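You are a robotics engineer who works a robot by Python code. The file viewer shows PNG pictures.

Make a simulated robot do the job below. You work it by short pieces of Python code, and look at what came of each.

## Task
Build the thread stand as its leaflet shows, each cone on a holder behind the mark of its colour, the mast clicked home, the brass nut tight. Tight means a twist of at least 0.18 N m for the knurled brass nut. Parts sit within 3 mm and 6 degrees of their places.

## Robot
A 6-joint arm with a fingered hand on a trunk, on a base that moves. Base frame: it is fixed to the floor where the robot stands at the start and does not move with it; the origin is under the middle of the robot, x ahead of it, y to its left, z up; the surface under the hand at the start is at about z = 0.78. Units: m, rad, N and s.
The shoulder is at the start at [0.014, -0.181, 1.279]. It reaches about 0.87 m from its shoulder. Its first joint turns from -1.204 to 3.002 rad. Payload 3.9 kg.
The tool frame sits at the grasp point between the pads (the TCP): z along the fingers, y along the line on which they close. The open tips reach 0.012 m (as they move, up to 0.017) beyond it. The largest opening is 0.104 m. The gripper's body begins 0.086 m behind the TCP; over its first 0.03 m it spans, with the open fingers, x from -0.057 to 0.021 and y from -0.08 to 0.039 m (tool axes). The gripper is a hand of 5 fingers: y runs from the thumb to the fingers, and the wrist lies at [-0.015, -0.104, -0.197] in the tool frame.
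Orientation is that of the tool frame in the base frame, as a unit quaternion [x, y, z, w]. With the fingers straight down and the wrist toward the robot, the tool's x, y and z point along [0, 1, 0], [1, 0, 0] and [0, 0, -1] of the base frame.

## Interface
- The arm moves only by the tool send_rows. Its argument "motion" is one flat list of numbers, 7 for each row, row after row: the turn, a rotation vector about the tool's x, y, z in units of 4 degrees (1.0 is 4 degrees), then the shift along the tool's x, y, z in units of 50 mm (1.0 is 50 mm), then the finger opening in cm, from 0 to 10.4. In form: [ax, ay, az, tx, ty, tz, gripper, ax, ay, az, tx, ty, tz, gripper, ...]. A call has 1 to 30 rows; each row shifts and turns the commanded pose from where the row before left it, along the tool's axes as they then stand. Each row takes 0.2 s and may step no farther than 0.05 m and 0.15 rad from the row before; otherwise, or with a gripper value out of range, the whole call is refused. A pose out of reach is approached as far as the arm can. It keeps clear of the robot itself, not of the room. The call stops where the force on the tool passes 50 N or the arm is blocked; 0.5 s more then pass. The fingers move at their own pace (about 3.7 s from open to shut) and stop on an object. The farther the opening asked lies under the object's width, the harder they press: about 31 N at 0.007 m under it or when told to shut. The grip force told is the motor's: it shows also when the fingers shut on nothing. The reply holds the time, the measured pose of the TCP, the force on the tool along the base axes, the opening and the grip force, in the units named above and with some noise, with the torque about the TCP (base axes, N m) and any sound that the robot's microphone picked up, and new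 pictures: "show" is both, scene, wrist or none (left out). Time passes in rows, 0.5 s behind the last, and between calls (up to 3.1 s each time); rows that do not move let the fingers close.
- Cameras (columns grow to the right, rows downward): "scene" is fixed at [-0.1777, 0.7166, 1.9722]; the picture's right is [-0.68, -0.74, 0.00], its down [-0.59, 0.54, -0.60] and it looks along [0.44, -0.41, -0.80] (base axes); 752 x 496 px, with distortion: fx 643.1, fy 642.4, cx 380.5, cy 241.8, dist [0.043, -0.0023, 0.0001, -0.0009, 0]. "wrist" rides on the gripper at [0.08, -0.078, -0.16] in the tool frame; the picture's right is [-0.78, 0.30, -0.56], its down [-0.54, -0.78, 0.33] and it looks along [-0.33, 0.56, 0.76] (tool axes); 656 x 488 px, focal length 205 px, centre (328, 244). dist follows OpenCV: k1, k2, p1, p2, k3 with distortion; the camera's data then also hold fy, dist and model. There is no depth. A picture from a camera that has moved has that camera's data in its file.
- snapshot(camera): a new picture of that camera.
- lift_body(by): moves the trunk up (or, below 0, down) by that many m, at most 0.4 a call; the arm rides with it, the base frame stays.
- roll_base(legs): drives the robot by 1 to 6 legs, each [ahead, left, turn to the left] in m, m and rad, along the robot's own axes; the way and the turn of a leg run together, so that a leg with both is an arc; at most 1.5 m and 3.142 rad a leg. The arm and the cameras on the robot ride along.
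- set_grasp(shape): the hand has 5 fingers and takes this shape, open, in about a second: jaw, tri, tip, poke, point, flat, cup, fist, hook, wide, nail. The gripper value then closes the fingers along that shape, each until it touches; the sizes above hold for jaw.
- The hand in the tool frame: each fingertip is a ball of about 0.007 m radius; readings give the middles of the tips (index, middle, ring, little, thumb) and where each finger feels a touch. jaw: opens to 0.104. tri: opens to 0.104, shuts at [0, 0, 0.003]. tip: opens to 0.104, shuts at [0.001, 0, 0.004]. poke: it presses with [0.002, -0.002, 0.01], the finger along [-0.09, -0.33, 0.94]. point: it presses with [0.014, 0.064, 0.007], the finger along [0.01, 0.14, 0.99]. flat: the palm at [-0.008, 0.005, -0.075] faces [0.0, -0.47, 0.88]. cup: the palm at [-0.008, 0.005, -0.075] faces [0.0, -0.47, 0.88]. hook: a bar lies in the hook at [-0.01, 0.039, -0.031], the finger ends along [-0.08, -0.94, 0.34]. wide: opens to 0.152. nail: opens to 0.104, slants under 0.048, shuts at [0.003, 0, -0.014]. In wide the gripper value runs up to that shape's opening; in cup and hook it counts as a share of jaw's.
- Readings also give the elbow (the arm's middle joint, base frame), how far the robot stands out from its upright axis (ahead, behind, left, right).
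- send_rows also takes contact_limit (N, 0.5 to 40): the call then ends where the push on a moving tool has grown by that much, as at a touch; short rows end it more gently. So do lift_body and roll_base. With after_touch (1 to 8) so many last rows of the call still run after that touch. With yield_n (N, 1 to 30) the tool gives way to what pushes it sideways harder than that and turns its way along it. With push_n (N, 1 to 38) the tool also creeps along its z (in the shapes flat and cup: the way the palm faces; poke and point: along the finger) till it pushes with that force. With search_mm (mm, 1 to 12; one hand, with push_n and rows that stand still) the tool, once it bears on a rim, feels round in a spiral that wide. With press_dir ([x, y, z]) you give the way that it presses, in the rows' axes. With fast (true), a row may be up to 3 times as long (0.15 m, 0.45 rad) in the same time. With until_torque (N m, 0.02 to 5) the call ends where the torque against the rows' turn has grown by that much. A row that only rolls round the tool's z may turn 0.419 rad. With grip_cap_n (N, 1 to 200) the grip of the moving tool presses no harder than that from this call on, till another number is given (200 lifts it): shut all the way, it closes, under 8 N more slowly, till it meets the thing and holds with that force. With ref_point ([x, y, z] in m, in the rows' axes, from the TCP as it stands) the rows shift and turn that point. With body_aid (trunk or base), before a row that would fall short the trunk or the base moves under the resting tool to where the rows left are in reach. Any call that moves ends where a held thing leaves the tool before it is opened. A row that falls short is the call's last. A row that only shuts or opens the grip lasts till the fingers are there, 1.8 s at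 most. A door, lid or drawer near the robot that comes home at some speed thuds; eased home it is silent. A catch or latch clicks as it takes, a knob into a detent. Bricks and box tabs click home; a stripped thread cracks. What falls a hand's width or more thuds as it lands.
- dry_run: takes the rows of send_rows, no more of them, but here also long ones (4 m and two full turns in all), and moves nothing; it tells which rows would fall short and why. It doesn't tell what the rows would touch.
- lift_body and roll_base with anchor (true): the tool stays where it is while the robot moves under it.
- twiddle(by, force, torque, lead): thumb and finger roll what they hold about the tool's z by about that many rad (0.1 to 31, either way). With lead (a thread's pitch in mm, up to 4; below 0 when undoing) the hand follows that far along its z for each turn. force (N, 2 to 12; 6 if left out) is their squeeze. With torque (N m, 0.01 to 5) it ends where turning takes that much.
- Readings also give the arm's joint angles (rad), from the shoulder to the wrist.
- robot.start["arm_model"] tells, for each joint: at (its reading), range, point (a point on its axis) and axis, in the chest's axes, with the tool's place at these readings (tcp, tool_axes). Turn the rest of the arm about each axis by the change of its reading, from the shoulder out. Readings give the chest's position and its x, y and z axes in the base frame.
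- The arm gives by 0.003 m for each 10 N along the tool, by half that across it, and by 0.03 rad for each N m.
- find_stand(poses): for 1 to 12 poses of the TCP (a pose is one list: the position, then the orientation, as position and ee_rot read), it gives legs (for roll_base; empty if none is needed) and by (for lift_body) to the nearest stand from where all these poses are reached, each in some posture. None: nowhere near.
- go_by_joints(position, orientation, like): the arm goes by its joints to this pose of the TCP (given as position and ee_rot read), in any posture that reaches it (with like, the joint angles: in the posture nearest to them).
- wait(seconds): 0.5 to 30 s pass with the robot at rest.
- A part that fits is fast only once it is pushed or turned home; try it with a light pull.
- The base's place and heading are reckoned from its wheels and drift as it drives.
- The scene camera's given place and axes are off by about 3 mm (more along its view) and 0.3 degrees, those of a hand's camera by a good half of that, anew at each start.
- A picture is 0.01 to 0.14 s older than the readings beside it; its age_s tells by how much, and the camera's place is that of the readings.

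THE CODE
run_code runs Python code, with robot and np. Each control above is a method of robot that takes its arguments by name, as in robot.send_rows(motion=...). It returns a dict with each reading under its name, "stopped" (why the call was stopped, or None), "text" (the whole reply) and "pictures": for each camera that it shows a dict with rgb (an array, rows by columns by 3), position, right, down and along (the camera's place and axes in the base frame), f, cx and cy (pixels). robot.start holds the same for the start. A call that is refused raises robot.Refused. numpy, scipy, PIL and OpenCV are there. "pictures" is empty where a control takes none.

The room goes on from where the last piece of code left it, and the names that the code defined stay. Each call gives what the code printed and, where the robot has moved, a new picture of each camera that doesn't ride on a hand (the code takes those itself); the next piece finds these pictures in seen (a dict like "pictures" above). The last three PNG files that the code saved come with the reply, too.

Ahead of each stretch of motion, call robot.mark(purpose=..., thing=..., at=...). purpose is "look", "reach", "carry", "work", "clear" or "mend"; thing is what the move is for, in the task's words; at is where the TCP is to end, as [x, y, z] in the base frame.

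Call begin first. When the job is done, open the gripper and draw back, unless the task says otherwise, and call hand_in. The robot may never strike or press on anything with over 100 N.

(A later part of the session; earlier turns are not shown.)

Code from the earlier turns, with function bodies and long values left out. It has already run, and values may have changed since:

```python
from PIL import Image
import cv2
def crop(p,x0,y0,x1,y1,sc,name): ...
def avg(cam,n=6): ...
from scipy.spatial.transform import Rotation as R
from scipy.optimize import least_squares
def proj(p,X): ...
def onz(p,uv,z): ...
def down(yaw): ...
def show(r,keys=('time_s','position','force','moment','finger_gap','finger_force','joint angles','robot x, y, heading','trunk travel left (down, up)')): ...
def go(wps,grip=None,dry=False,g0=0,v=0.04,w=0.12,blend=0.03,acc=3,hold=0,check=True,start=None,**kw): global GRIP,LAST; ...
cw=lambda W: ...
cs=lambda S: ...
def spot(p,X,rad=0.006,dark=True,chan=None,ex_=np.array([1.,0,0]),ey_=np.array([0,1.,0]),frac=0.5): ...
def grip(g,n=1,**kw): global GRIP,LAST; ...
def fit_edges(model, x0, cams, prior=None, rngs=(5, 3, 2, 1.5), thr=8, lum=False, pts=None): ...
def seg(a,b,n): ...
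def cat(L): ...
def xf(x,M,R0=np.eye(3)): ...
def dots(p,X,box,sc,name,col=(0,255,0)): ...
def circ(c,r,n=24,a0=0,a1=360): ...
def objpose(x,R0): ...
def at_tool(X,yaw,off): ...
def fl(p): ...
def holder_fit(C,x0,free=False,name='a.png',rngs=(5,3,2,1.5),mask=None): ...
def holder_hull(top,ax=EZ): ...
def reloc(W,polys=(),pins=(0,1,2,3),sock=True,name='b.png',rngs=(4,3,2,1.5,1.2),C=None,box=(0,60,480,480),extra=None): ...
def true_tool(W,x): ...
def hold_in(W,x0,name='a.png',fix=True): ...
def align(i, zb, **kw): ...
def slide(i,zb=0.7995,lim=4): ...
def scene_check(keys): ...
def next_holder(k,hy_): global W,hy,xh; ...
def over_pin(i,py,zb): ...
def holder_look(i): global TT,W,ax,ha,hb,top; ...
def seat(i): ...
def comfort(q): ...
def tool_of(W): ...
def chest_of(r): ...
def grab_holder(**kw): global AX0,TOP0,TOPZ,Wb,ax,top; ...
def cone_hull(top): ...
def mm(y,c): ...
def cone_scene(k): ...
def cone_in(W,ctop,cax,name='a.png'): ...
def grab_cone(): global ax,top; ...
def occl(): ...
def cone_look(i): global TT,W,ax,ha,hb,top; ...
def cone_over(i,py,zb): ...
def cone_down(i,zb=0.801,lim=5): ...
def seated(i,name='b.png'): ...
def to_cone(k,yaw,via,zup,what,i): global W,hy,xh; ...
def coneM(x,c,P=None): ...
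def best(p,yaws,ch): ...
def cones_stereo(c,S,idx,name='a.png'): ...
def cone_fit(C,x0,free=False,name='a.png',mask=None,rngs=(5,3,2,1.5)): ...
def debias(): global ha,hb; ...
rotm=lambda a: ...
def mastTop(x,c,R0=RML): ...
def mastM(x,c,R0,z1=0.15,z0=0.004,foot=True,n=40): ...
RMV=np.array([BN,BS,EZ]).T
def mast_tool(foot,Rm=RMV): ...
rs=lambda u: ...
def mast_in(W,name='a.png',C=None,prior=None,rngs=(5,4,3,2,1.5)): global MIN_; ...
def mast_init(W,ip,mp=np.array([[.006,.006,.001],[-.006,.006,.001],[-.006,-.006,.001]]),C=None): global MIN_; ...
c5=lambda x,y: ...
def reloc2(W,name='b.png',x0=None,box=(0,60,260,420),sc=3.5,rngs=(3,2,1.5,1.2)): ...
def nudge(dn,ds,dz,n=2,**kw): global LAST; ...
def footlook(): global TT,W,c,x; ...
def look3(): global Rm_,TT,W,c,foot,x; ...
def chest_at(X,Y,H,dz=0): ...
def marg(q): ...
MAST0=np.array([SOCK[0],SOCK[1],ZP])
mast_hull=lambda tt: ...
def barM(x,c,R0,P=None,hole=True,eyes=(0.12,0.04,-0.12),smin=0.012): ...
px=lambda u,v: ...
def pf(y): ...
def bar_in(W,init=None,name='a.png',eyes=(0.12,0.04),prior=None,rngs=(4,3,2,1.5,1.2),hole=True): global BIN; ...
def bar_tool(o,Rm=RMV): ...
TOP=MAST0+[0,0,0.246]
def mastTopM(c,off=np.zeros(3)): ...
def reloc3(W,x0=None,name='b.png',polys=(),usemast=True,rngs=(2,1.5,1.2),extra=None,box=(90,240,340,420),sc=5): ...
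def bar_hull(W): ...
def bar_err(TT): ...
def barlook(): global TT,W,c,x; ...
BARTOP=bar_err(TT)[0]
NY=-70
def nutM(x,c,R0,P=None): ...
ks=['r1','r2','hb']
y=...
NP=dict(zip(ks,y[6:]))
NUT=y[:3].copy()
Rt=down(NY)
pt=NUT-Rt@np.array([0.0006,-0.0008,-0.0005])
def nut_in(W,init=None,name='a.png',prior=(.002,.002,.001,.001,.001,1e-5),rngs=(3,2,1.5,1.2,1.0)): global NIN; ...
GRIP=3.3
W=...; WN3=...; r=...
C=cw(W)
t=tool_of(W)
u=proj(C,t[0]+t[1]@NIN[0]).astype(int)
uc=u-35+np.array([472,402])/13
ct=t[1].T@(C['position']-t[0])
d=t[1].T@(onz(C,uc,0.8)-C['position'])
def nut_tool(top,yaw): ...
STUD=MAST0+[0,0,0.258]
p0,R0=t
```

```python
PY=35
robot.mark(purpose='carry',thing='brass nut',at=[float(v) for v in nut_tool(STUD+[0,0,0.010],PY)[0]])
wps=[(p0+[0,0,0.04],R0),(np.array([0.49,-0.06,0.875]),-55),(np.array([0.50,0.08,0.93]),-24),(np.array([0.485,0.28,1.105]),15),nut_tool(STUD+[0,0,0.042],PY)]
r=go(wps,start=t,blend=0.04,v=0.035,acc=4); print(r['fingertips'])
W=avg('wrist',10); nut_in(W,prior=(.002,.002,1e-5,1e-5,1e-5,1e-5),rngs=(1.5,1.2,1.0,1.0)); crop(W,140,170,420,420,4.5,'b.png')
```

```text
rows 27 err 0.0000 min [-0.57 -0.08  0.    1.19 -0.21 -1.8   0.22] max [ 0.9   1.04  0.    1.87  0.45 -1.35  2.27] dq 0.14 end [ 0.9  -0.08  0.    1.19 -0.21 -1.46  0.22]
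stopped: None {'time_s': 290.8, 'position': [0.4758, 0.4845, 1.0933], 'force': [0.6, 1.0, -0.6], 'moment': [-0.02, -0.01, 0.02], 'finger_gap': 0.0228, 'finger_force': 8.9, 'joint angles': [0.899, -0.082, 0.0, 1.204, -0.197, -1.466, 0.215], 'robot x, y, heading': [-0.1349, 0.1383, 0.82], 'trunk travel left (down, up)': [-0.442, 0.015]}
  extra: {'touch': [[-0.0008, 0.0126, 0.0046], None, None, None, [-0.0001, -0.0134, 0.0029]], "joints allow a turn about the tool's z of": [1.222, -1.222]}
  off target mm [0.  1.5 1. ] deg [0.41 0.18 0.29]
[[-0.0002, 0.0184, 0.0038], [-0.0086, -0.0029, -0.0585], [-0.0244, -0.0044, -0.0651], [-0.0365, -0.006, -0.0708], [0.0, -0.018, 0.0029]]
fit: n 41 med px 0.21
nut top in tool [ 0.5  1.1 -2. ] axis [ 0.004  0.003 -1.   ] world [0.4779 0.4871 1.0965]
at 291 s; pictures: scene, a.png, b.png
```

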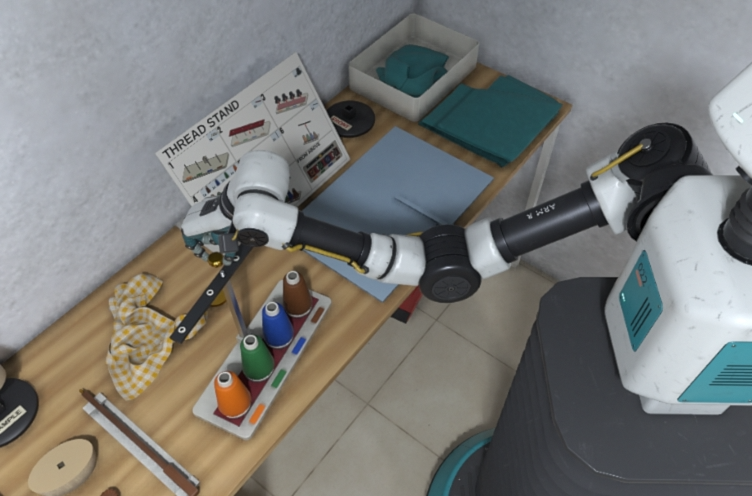

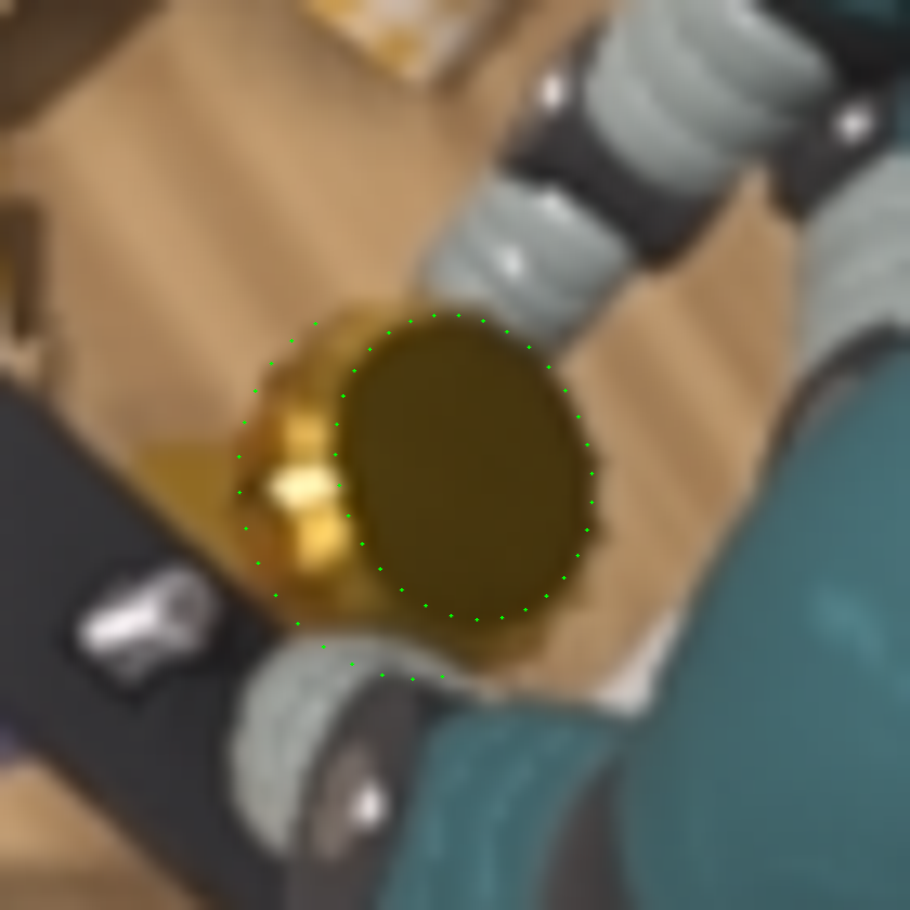

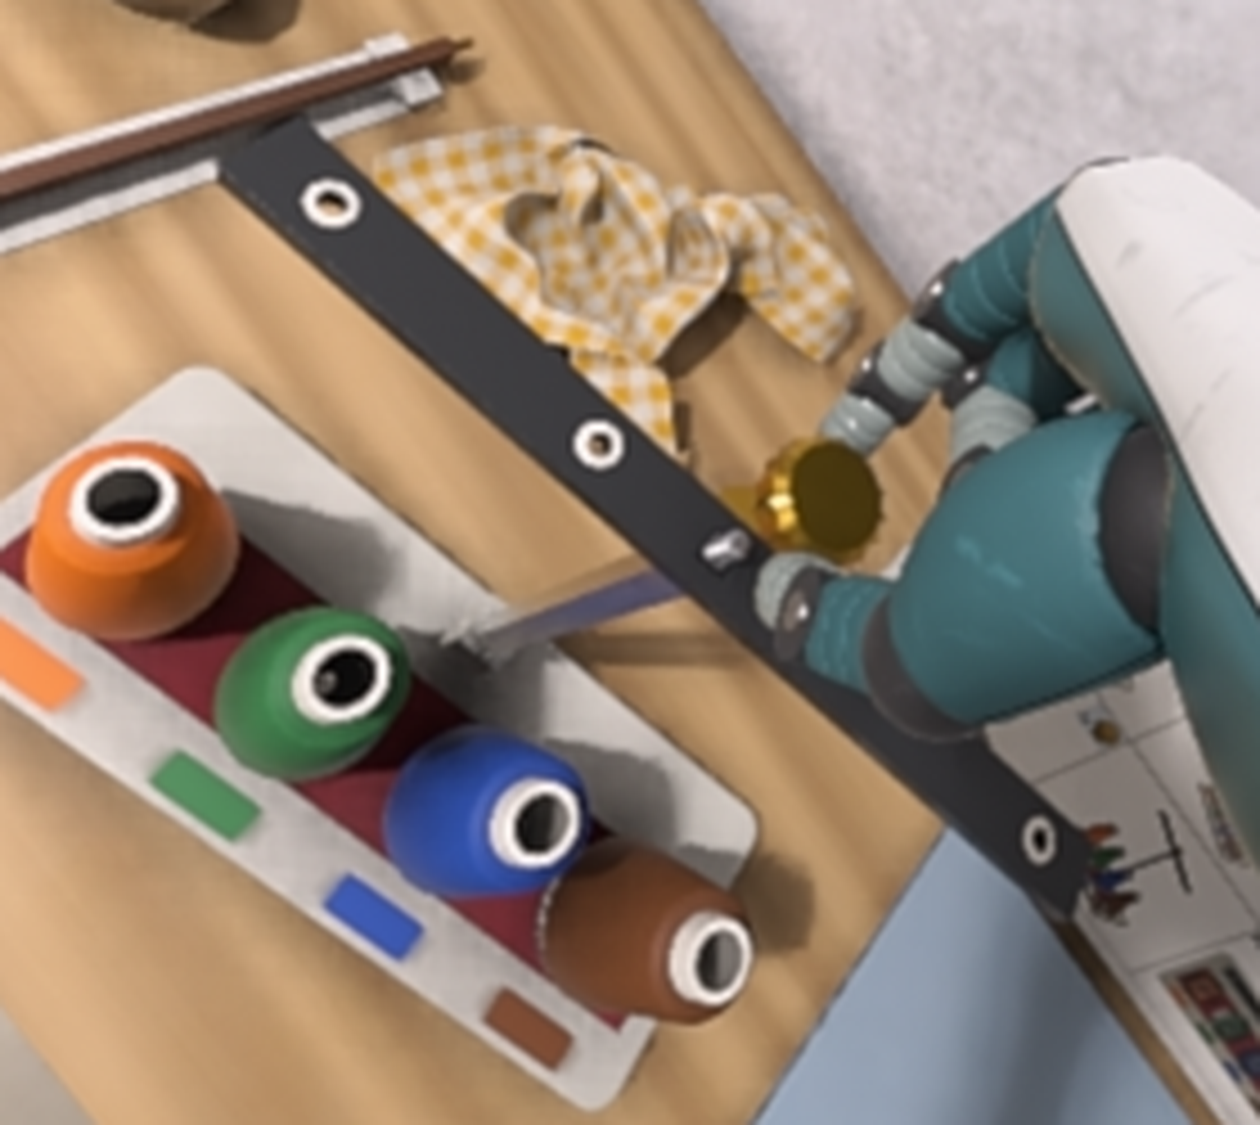

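```python
BOBJ=(BARTOP.copy(),RMV.copy())
def barw_hull(): return np.array([BOBJ[0]+BOBJ[1]@np.array([a*.013,b*.142,z]) for a in (-1,1) for b in (-1,1) for z in (0,-.007)])
def bar_world(c,eyes=(0.12,0.04,-0.12),name=None,smin=0.02):
    o,Ro=BOBJ; L_=np.array([[0,s,.001] for s in eyes]); U_=np.array([spot(c,o+Ro@l,rad=0.01,dark=False)[1] for l in L_])
    def pf(y): oo,Rm=objpose(y,Ro); return np.r_[(proj(c,oo+L_@Rm.T)-U_).ravel(),(y-np.r_[o,0,0,0])/[.002,.002,.002,.005,.005,.03]*0.3]
    y0=least_squares(pf,np.r_[o,0,0,0],x_scale=0.001).x
    y=fit_edges(lambda y,cc:barM(y,cc,Ro,eyes=eyes,hole=False,smin=smin),y0,[c],prior=np.array([.003]*3+[.004,.004,.03]),rngs=(1.5,1.2,1.2),thr=5,lum=True)
    o2,R2=objpose(y,Ro); print('bar - place',(RMV.T@(o2-TOP)*1000).round(1),'rot',np.degrees(RMV.T@R.from_matrix(R2@RMV.T).as_rotvec()).round(2))
    if name: dots(c,barM(y,c,Ro,eyes=eyes)[0],(140,170,420,420),4.5,name)
    return o2,R2
mastlow=lambda c:xf(np.r_[MAST0,0,0,0],cat([seg([a*.006,b*.006,0.14],[a*.006,b*.006,0.205],16) for a,b in ((1,1),(-1,1),(-1,-1))]),RMV)
c,x=reloc3(W,polys=[barw_hull()],usemast=False,extra=mastlow,name=None); TT=true_tool(W,x)
BOBJ=bar_world(c,name='b.png')
st=BOBJ[0]+[0,0,0.011]
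u=proj(c,st).astype(int); dots(c,np.vstack([circ(st,0.0027,12)[0],circ(BOBJ[0],0.0027,12)[0],barM(np.r_[BOBJ[0],0,0,0],c,BOBJ[1])[0]]),(u[0]-20,u[1]-15,u[0]+15,u[1]+15),28,'a.png')
nt=TT[0]+TT[1]@NIN[0]; print('nut top - bar',(RMV.T@(nt-BOBJ[0])*1000).round(1),'axis',RMV.T@TT[1]@NIN[1][:,2],'tool z',RMV.T@TT[1][:,2])
S=avg('scene',8); Cs=cs(S); dots(Cs,np.vstack([circ(nt,0.011,16)[0],circ(nt-[0,0,0.0087],0.0137,20)[0],circ(st,0.0027,6)[0]]),(200,245,240,290),22,'c.png')
```

```text
reloc mm/mrad [ 0.3  2.9  0.3 -6.9 -1.2 -2.2] n 194
fit: n 138 med px 0.11
bar - place [-0.9  0.3  2.2] rot [-0.37  0.   -0.13]
nut top - bar [ 3.3  2.  53.3] axis [ 0.0018 -0.0009  1.    ] tool z [ 0.0005  0.0057 -1.    ]
at 291 s; pictures: b.png, a.png, c.png
```

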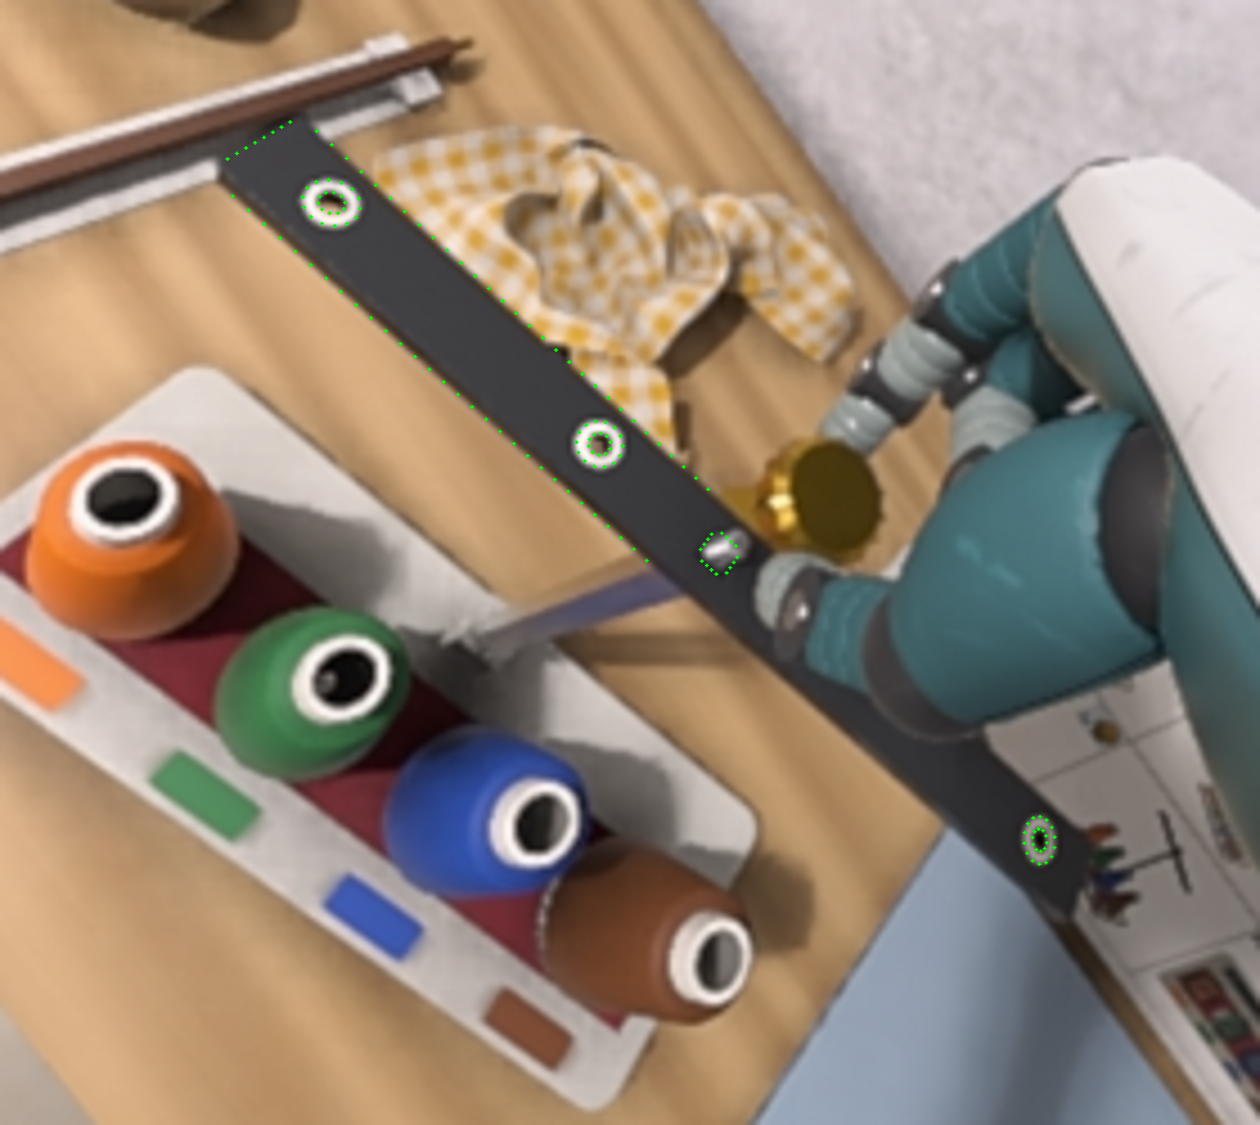

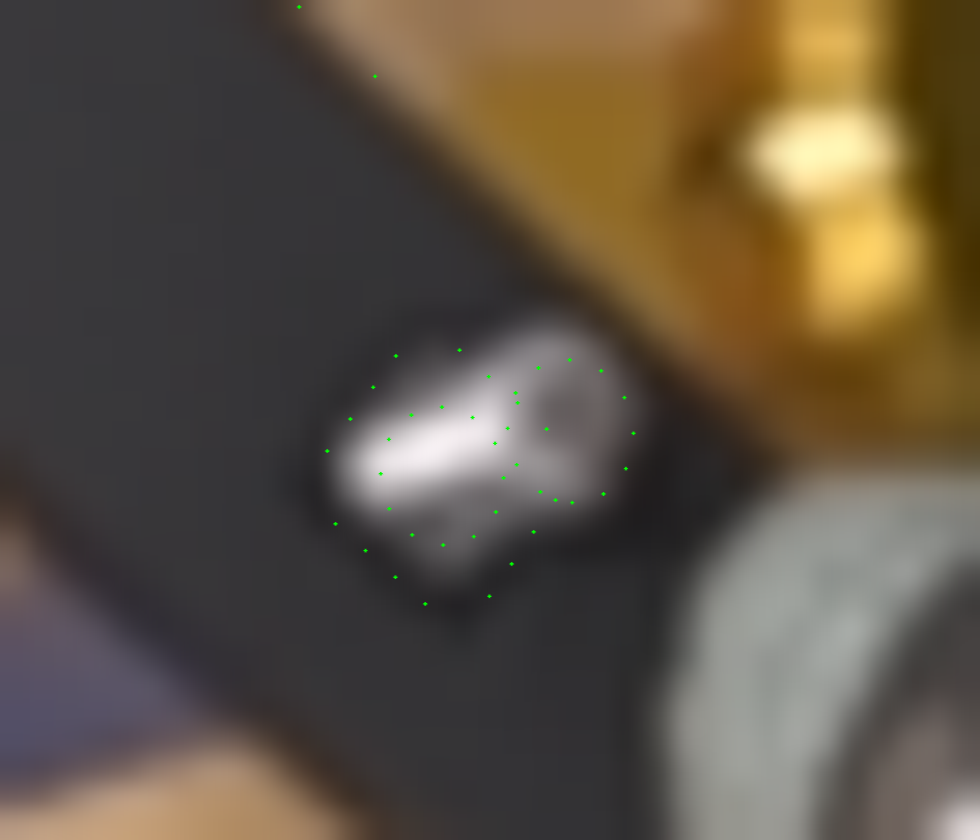

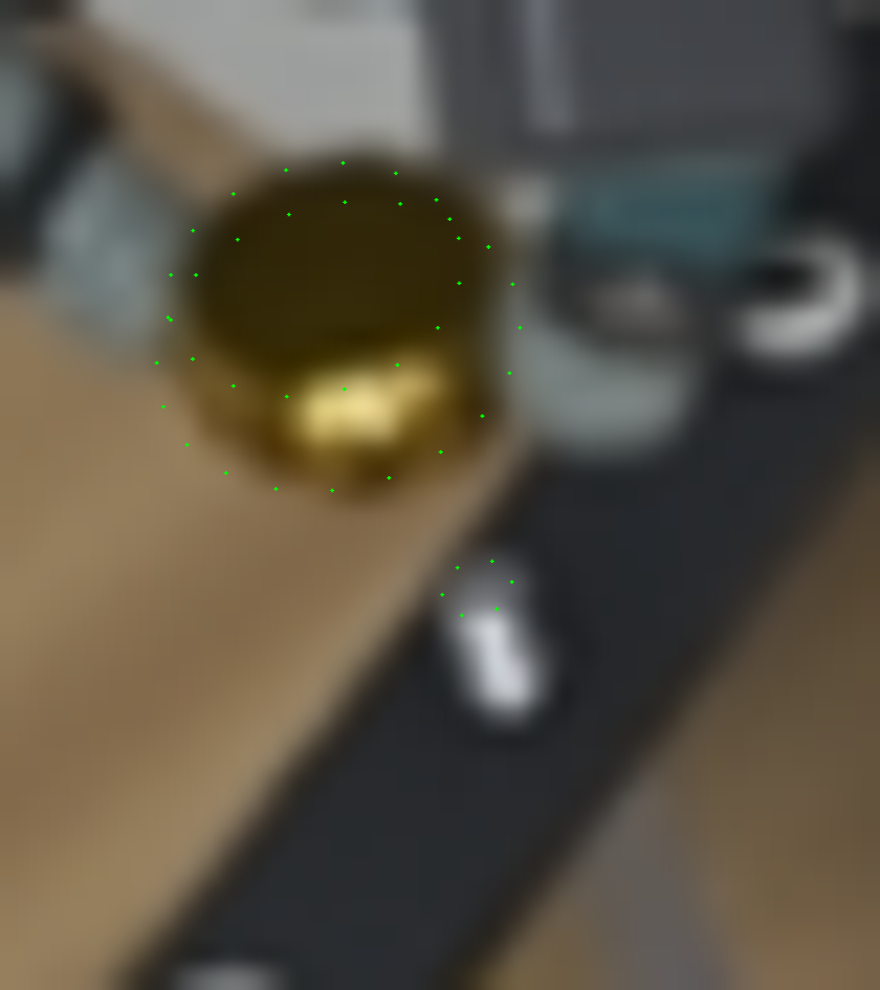

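```python
def cmp2(A,B,box=(305,260,345,300),sc=16,name='a.png',gA=1.0):
    ims=[]
    for P,g in ((A,gA),(B,1.0)):
        im=np.clip(P['rgb'][box[1]:box[3],box[0]:box[2]].astype(float)*g,0,255).astype(np.uint8)
        im=cv2.resize(im,None,fx=sc,fy=sc,interpolation=cv2.INTER_CUBIC).copy()
        for i in range(0,box[2]-box[0],5):
            for j in range(0,box[3]-box[1],5): cv2.circle(im,(i*sc,j*sc),1,(0,255,0),-1)
        ims.append(im)
    Image.fromarray(np.hstack(ims)).save(name)
cmp2(WN3,W,gA=1.8)
```

```text
at 291 s; pictures: a.png
```

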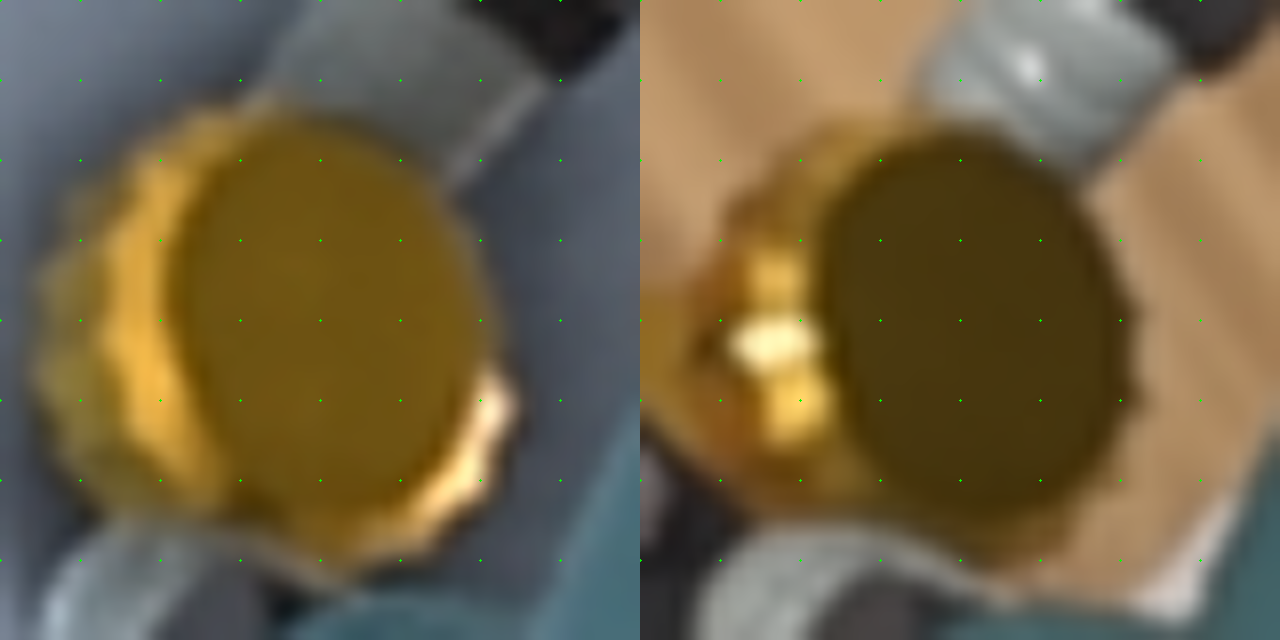

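```python
NIN=(np.array([0.0007,0.0006,-0.002]),NIN[1]); DST=RMV@np.array([0.0001,0.0006,0.011])
r=go([nut_tool(BOBJ[0]+DST+[0,0,0.017],PY)],start=TT,v=0.007,acc=2,check=False,hold=1)
def nutlook(name='b.png'):
    global W,c,x,TT,BOBJ
    W=avg('wrist',10); c,x=reloc3(W,x0=x,polys=[barw_hull()],usemast=False,extra=mastlow,name=None); TT=true_tool(W,x)
    BOBJ=bar_world(c,name=name,smin=0.025)
    nt=TT[0]+TT[1]@NIN[0]; print('nut top - stud tip',(RMV.T@(nt-BOBJ[0]-DST)*1000).round(1),'tool z',(RMV.T@TT[1][:,2]).round(3))
    cmp2(WN3,W,gA=1.8,box=(300,255,350,305),sc=14)
nutlook()
```

```text
stopped: None {'time_s': 293.1, 'position': [0.4711, 0.4824, 1.0691], 'force': [-0.2, 0.0, -0.6], 'moment': [0.0, 0.02, -0.02], 'finger_gap': 0.0228, 'finger_force': 9.1, 'joint angles': [0.848, -0.084, 0.0, 1.215, -0.201, -1.424, 0.222], 'robot x, y, heading': [-0.1349, 0.1383, 0.82], 'trunk travel left (down, up)': [-0.442, 0.015]}
  extra: {'touch': [[0.0, 0.0128, 0.0036], None, None, None, [-0.0002, -0.0142, 0.0022]], "joints allow a turn about the tool's z of": [1.222, -1.396]}
  off target mm [-0.5 -1.6 -0.2] deg [0.51 0.14 0.09]
reloc mm/mrad [-1.1  2.  -0.1 -7.3 -1.2 -0.2] n 199
fit: n 139 med px 0.10
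bar - place [-0.9  0.3  2. ] rot [-0.44  0.03 -0.16]
nut top - stud tip [-1.6 -0.3 17.2] tool z [ 0.002  0.007 -1.   ]
at 293 s; pictures: scene, b.png, a.png
```

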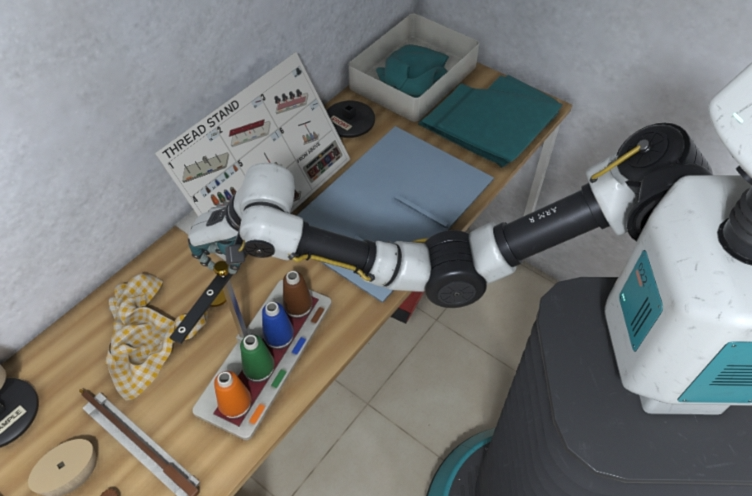

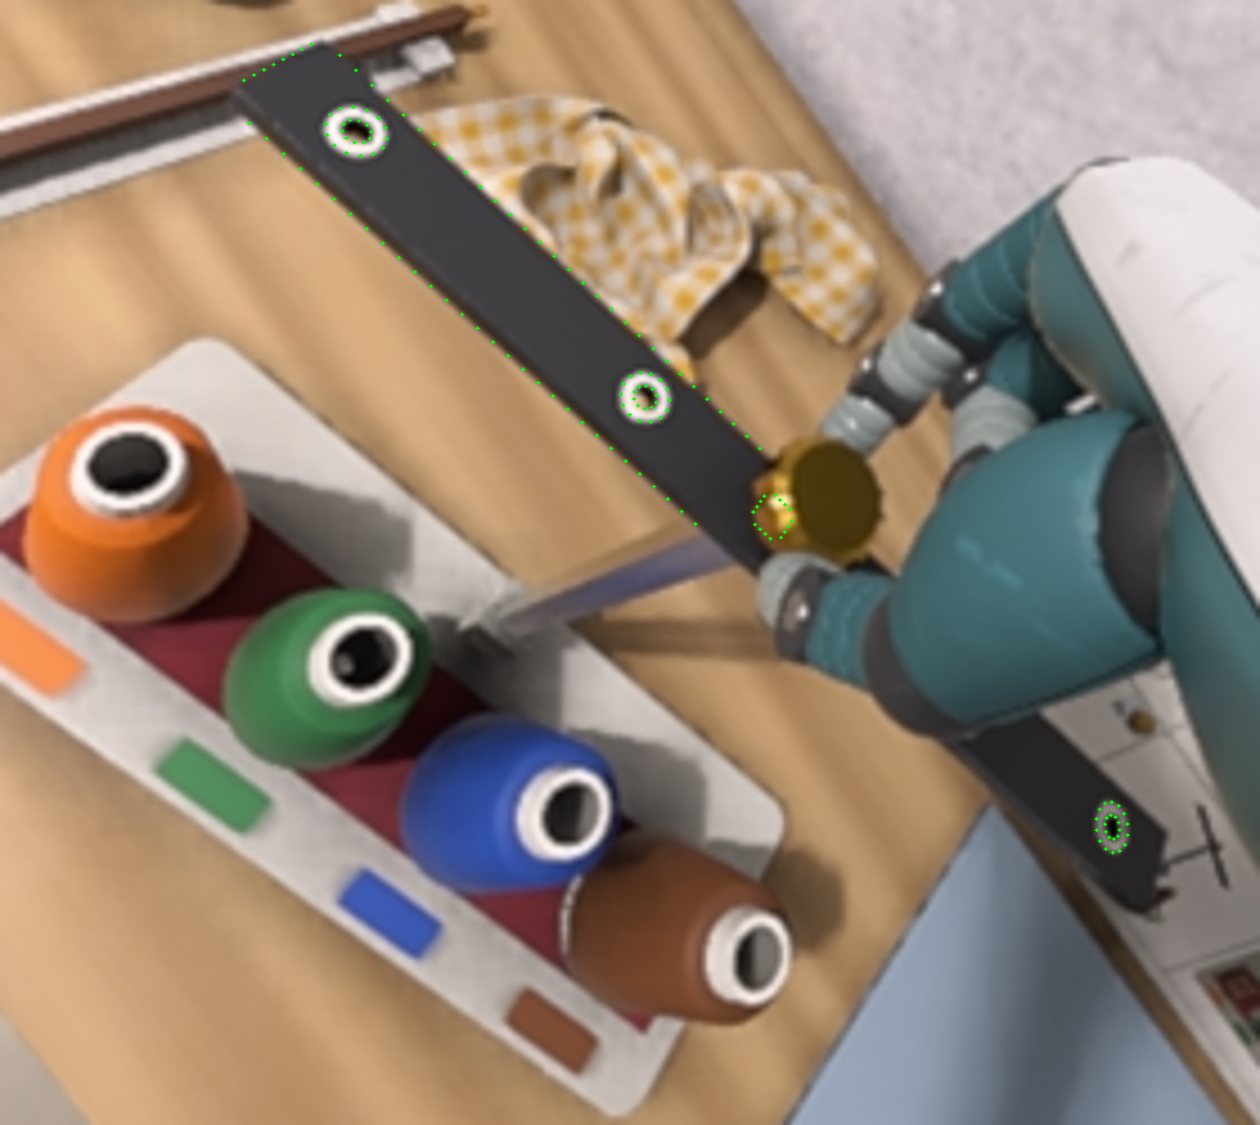

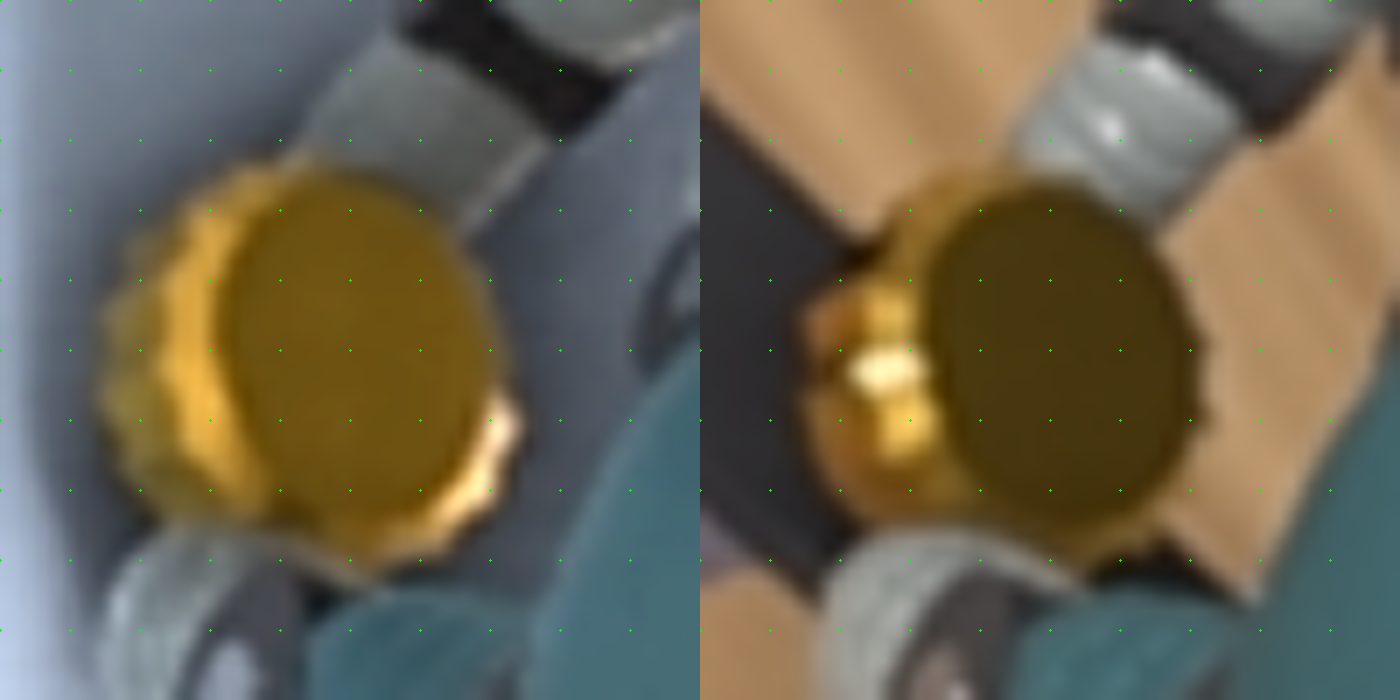

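```python
tgt=BOBJ[0]+DST+RMV@np.array([-0.0002,0,0])
r=go([nut_tool(tgt+[0,0,0.0162],PY),nut_tool(tgt+[0,0,0.004],PY)],start=TT,v=0.001,acc=0,blend=0.0005,check=False,contact_limit=2.5); print(r['fingertips'])
nutlook()
```

```text
stopped: stopped in row 6: the force on the tool changed by as much as was asked; the commanded pose now lies on the row's line, as far along as the tool got {'time_s': 294.8, 'position': [0.4727, 0.4831, 1.0674], 'force': [-0.2, 0.0, 0.9], 'moment': [0.02, 0.0, -0.01], 'finger_gap': 0.0218, 'finger_force': 9.4, 'joint angles': [0.85, -0.082, 0.0, 1.206, -0.201, -1.417, 0.222], 'robot x, y, heading': [-0.1349, 0.1383, 0.82], 'trunk travel left (down, up)': [-0.442, 0.015]}
  extra: {'touch': [[-0.0004, 0.0144, 0.0039], None, None, None, [0.0014, -0.0127, 0.0034]], "joints allow a turn about the tool's z of": [1.222, -1.222], 'stopped in row 6': "the force on the tool changed by as much as was asked; the commanded pose now lies on the row's line, as far along as the tool got"}
  off target mm [-1.1 -0.8 12. ] deg [0.45 0.15 0.22]
[[-0.0002, 0.0184, 0.0038], [-0.0086, -0.0029, -0.0585], [-0.0244, -0.0044, -0.0651], [-0.0365, -0.006, -0.0708], [0.0011, -0.0182, 0.0025]]
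reloc mm/mrad [ 0.2  2.1 -0.8 -7.  -1.7 -2.1] n 199
fit: n 140 med px 0.09
bar - place [-1.1  0.4  2.2] rot [-0.43  0.01 -0.14]
nut top - stud tip [-0.6  0.  15.4] tool z [ 0.002  0.006 -1.   ]
at 295 s; pictures: scene, b.png, a.png
```

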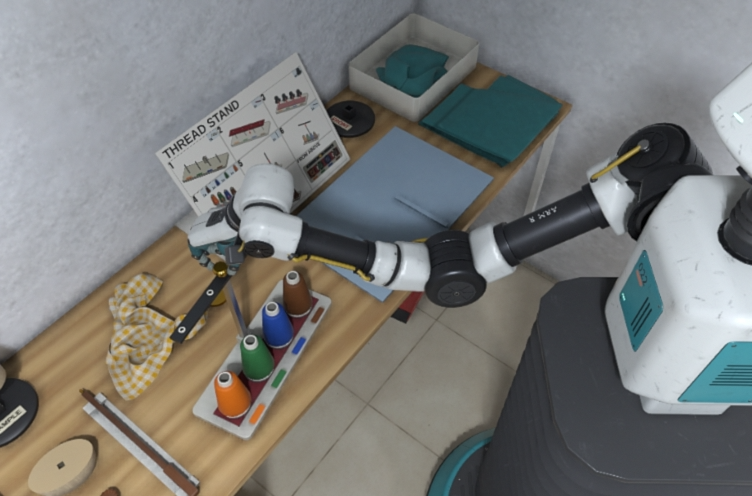

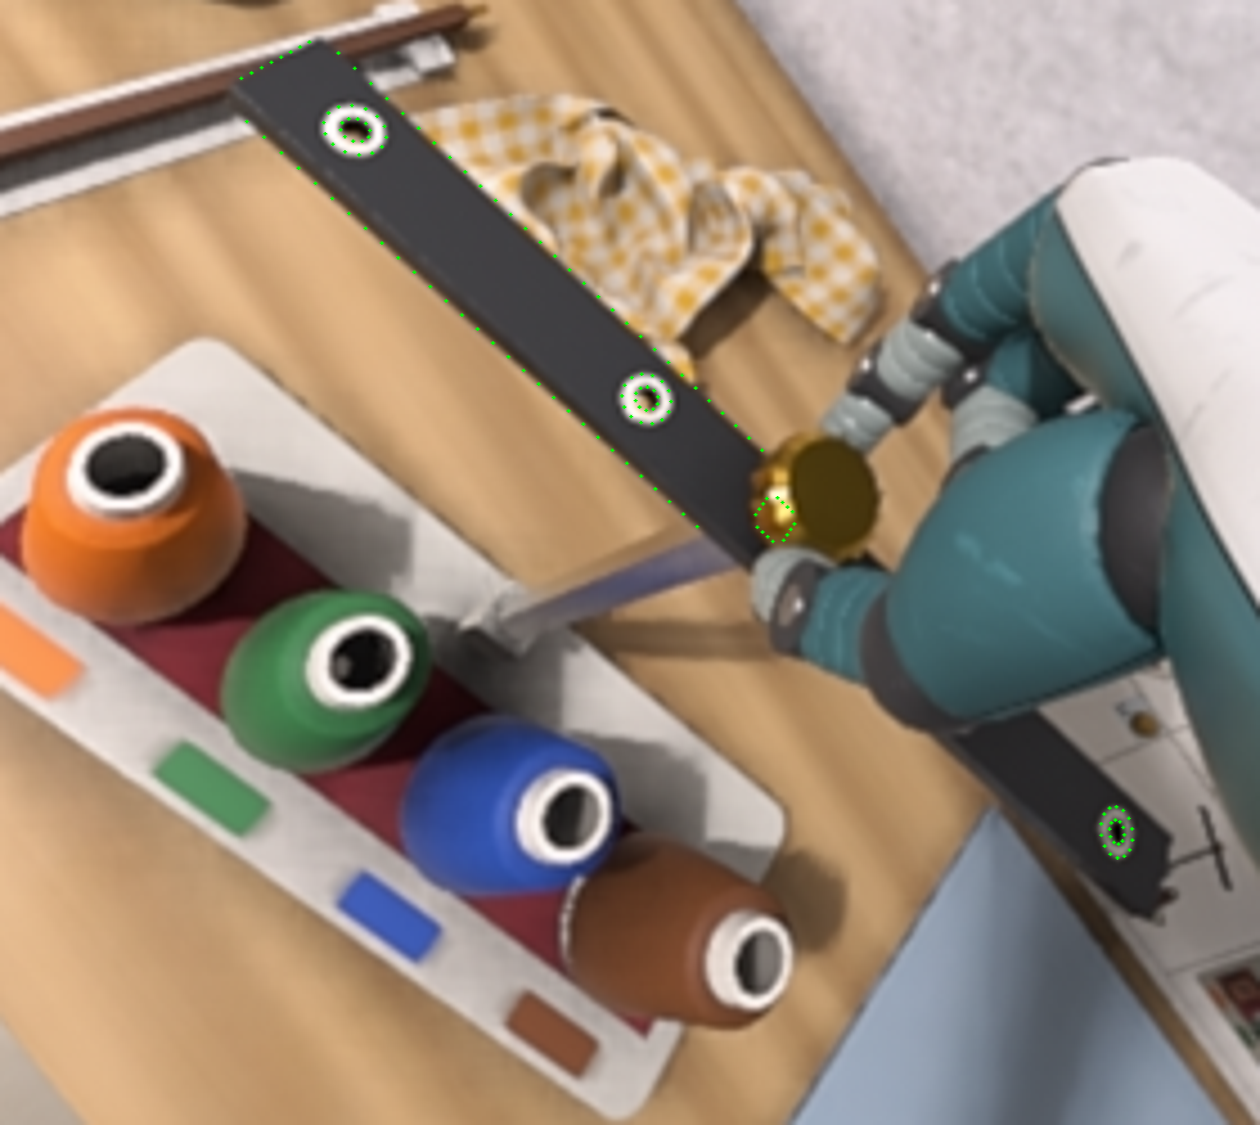

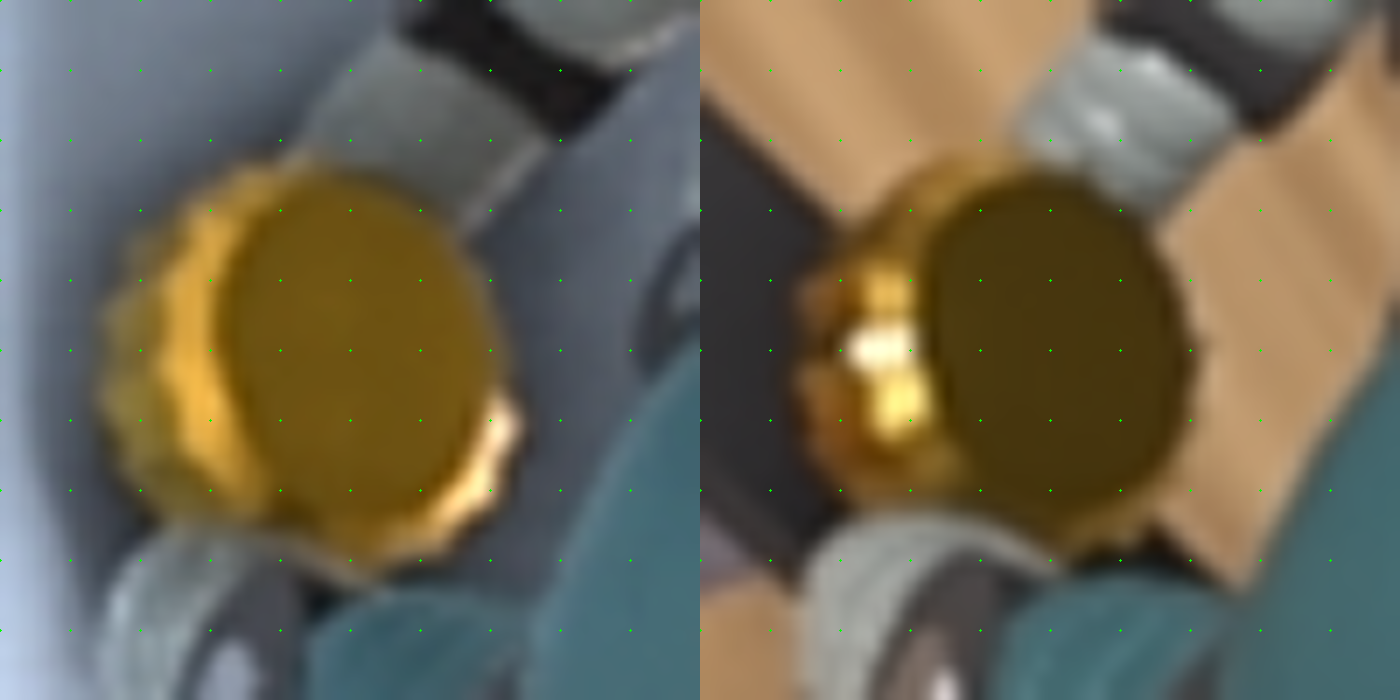

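```python
robot.mark(purpose='work',thing='brass nut',at=[float(v) for v in nut_tool(tgt+[0,0,0.005],PY)[0]])
rows=[0,0,0.75,0,0,0,GRIP]+[0,0,1.25,0,0,0,GRIP]*8+[0,0,0.75,0,0,0,GRIP]+[0,0,0,0,0,0,GRIP]*2
t_=robot.dry_run(motion=rows)['text']; print(t_[:100])
if 'would fall short: row' not in t_:
    r=robot.send_rows(motion=rows,push_n=3,ref_point=[0.001,0.001,0.0]); LAST=r; show(r); print(r['fingertips'])
    W=avg('wrist',10); crop(W,140,170,420,420,4.5,'c.png'); cmp2(WN3,W,gA=1.8,box=(300,255,350,305),sc=14)
    c,x=reloc3(W,x0=x,polys=[barw_hull()],usemast=False,extra=mastlow,name=None); TT=true_tool(W,x)
    B2=bar_world(c,name='b.png',smin=0.025,eyes=(0.12,0.04))
    nt=TT[0]+TT[1]@NIN[0]; print('nut top - stud tip',(RMV.T@(nt-B2[0]-DST)*1000).round(1),'tool z',(RMV.T@TT[1][:,2]).round(3))
```

```text
every row is in reach
fingertips at the last pose, as now bent (base frame): [[0.491, 0.48, 1.063], 
stopped: None {'time_s': 297.3, 'position': [0.4712, 0.4828, 1.0673], 'force': [0.0, 0.5, 2.4], 'moment': [0.0, -0.02, 0.0], 'finger_gap': 0.0218, 'finger_force': 9.2, 'joint angles': [0.995, -0.188, 0.0, 0.82, -0.681, -1.527, 1.089], 'robot x, y, heading': [-0.1349, 0.1383, 0.82], 'trunk travel left (down, up)': [-0.442, 0.015]}
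  extra: {'mean force': [-0.29, -0.06, 3.2], 'touch': [[0.0, 0.0132, 0.0043], None, None, None, [0.0011, -0.0128, 0.0033]], "joints allow a turn about the tool's z of": [0.349, -2.094]}
[[0.0009, 0.0171, 0.0044], [-0.0086, -0.0029, -0.0585], [-0.0244, -0.0044, -0.0651], [-0.0365, -0.006, -0.0708], [-0.0006, -0.018, 0.003]]
reloc mm/mrad [ 2.5  0.2  0.8 -4.8  3.3 -2.7] n 114
fit: n 118 med px 0.11
bar - place [ 0.1 -0.6  4.4] rot [-0.72 -0.93 -0.27]
nut top - stud tip [-0.1 -0.7 13.9] tool z [-0.006  0.004 -1.   ]
at 297 s; pictures: scene, c.png, a.png, b.png
```

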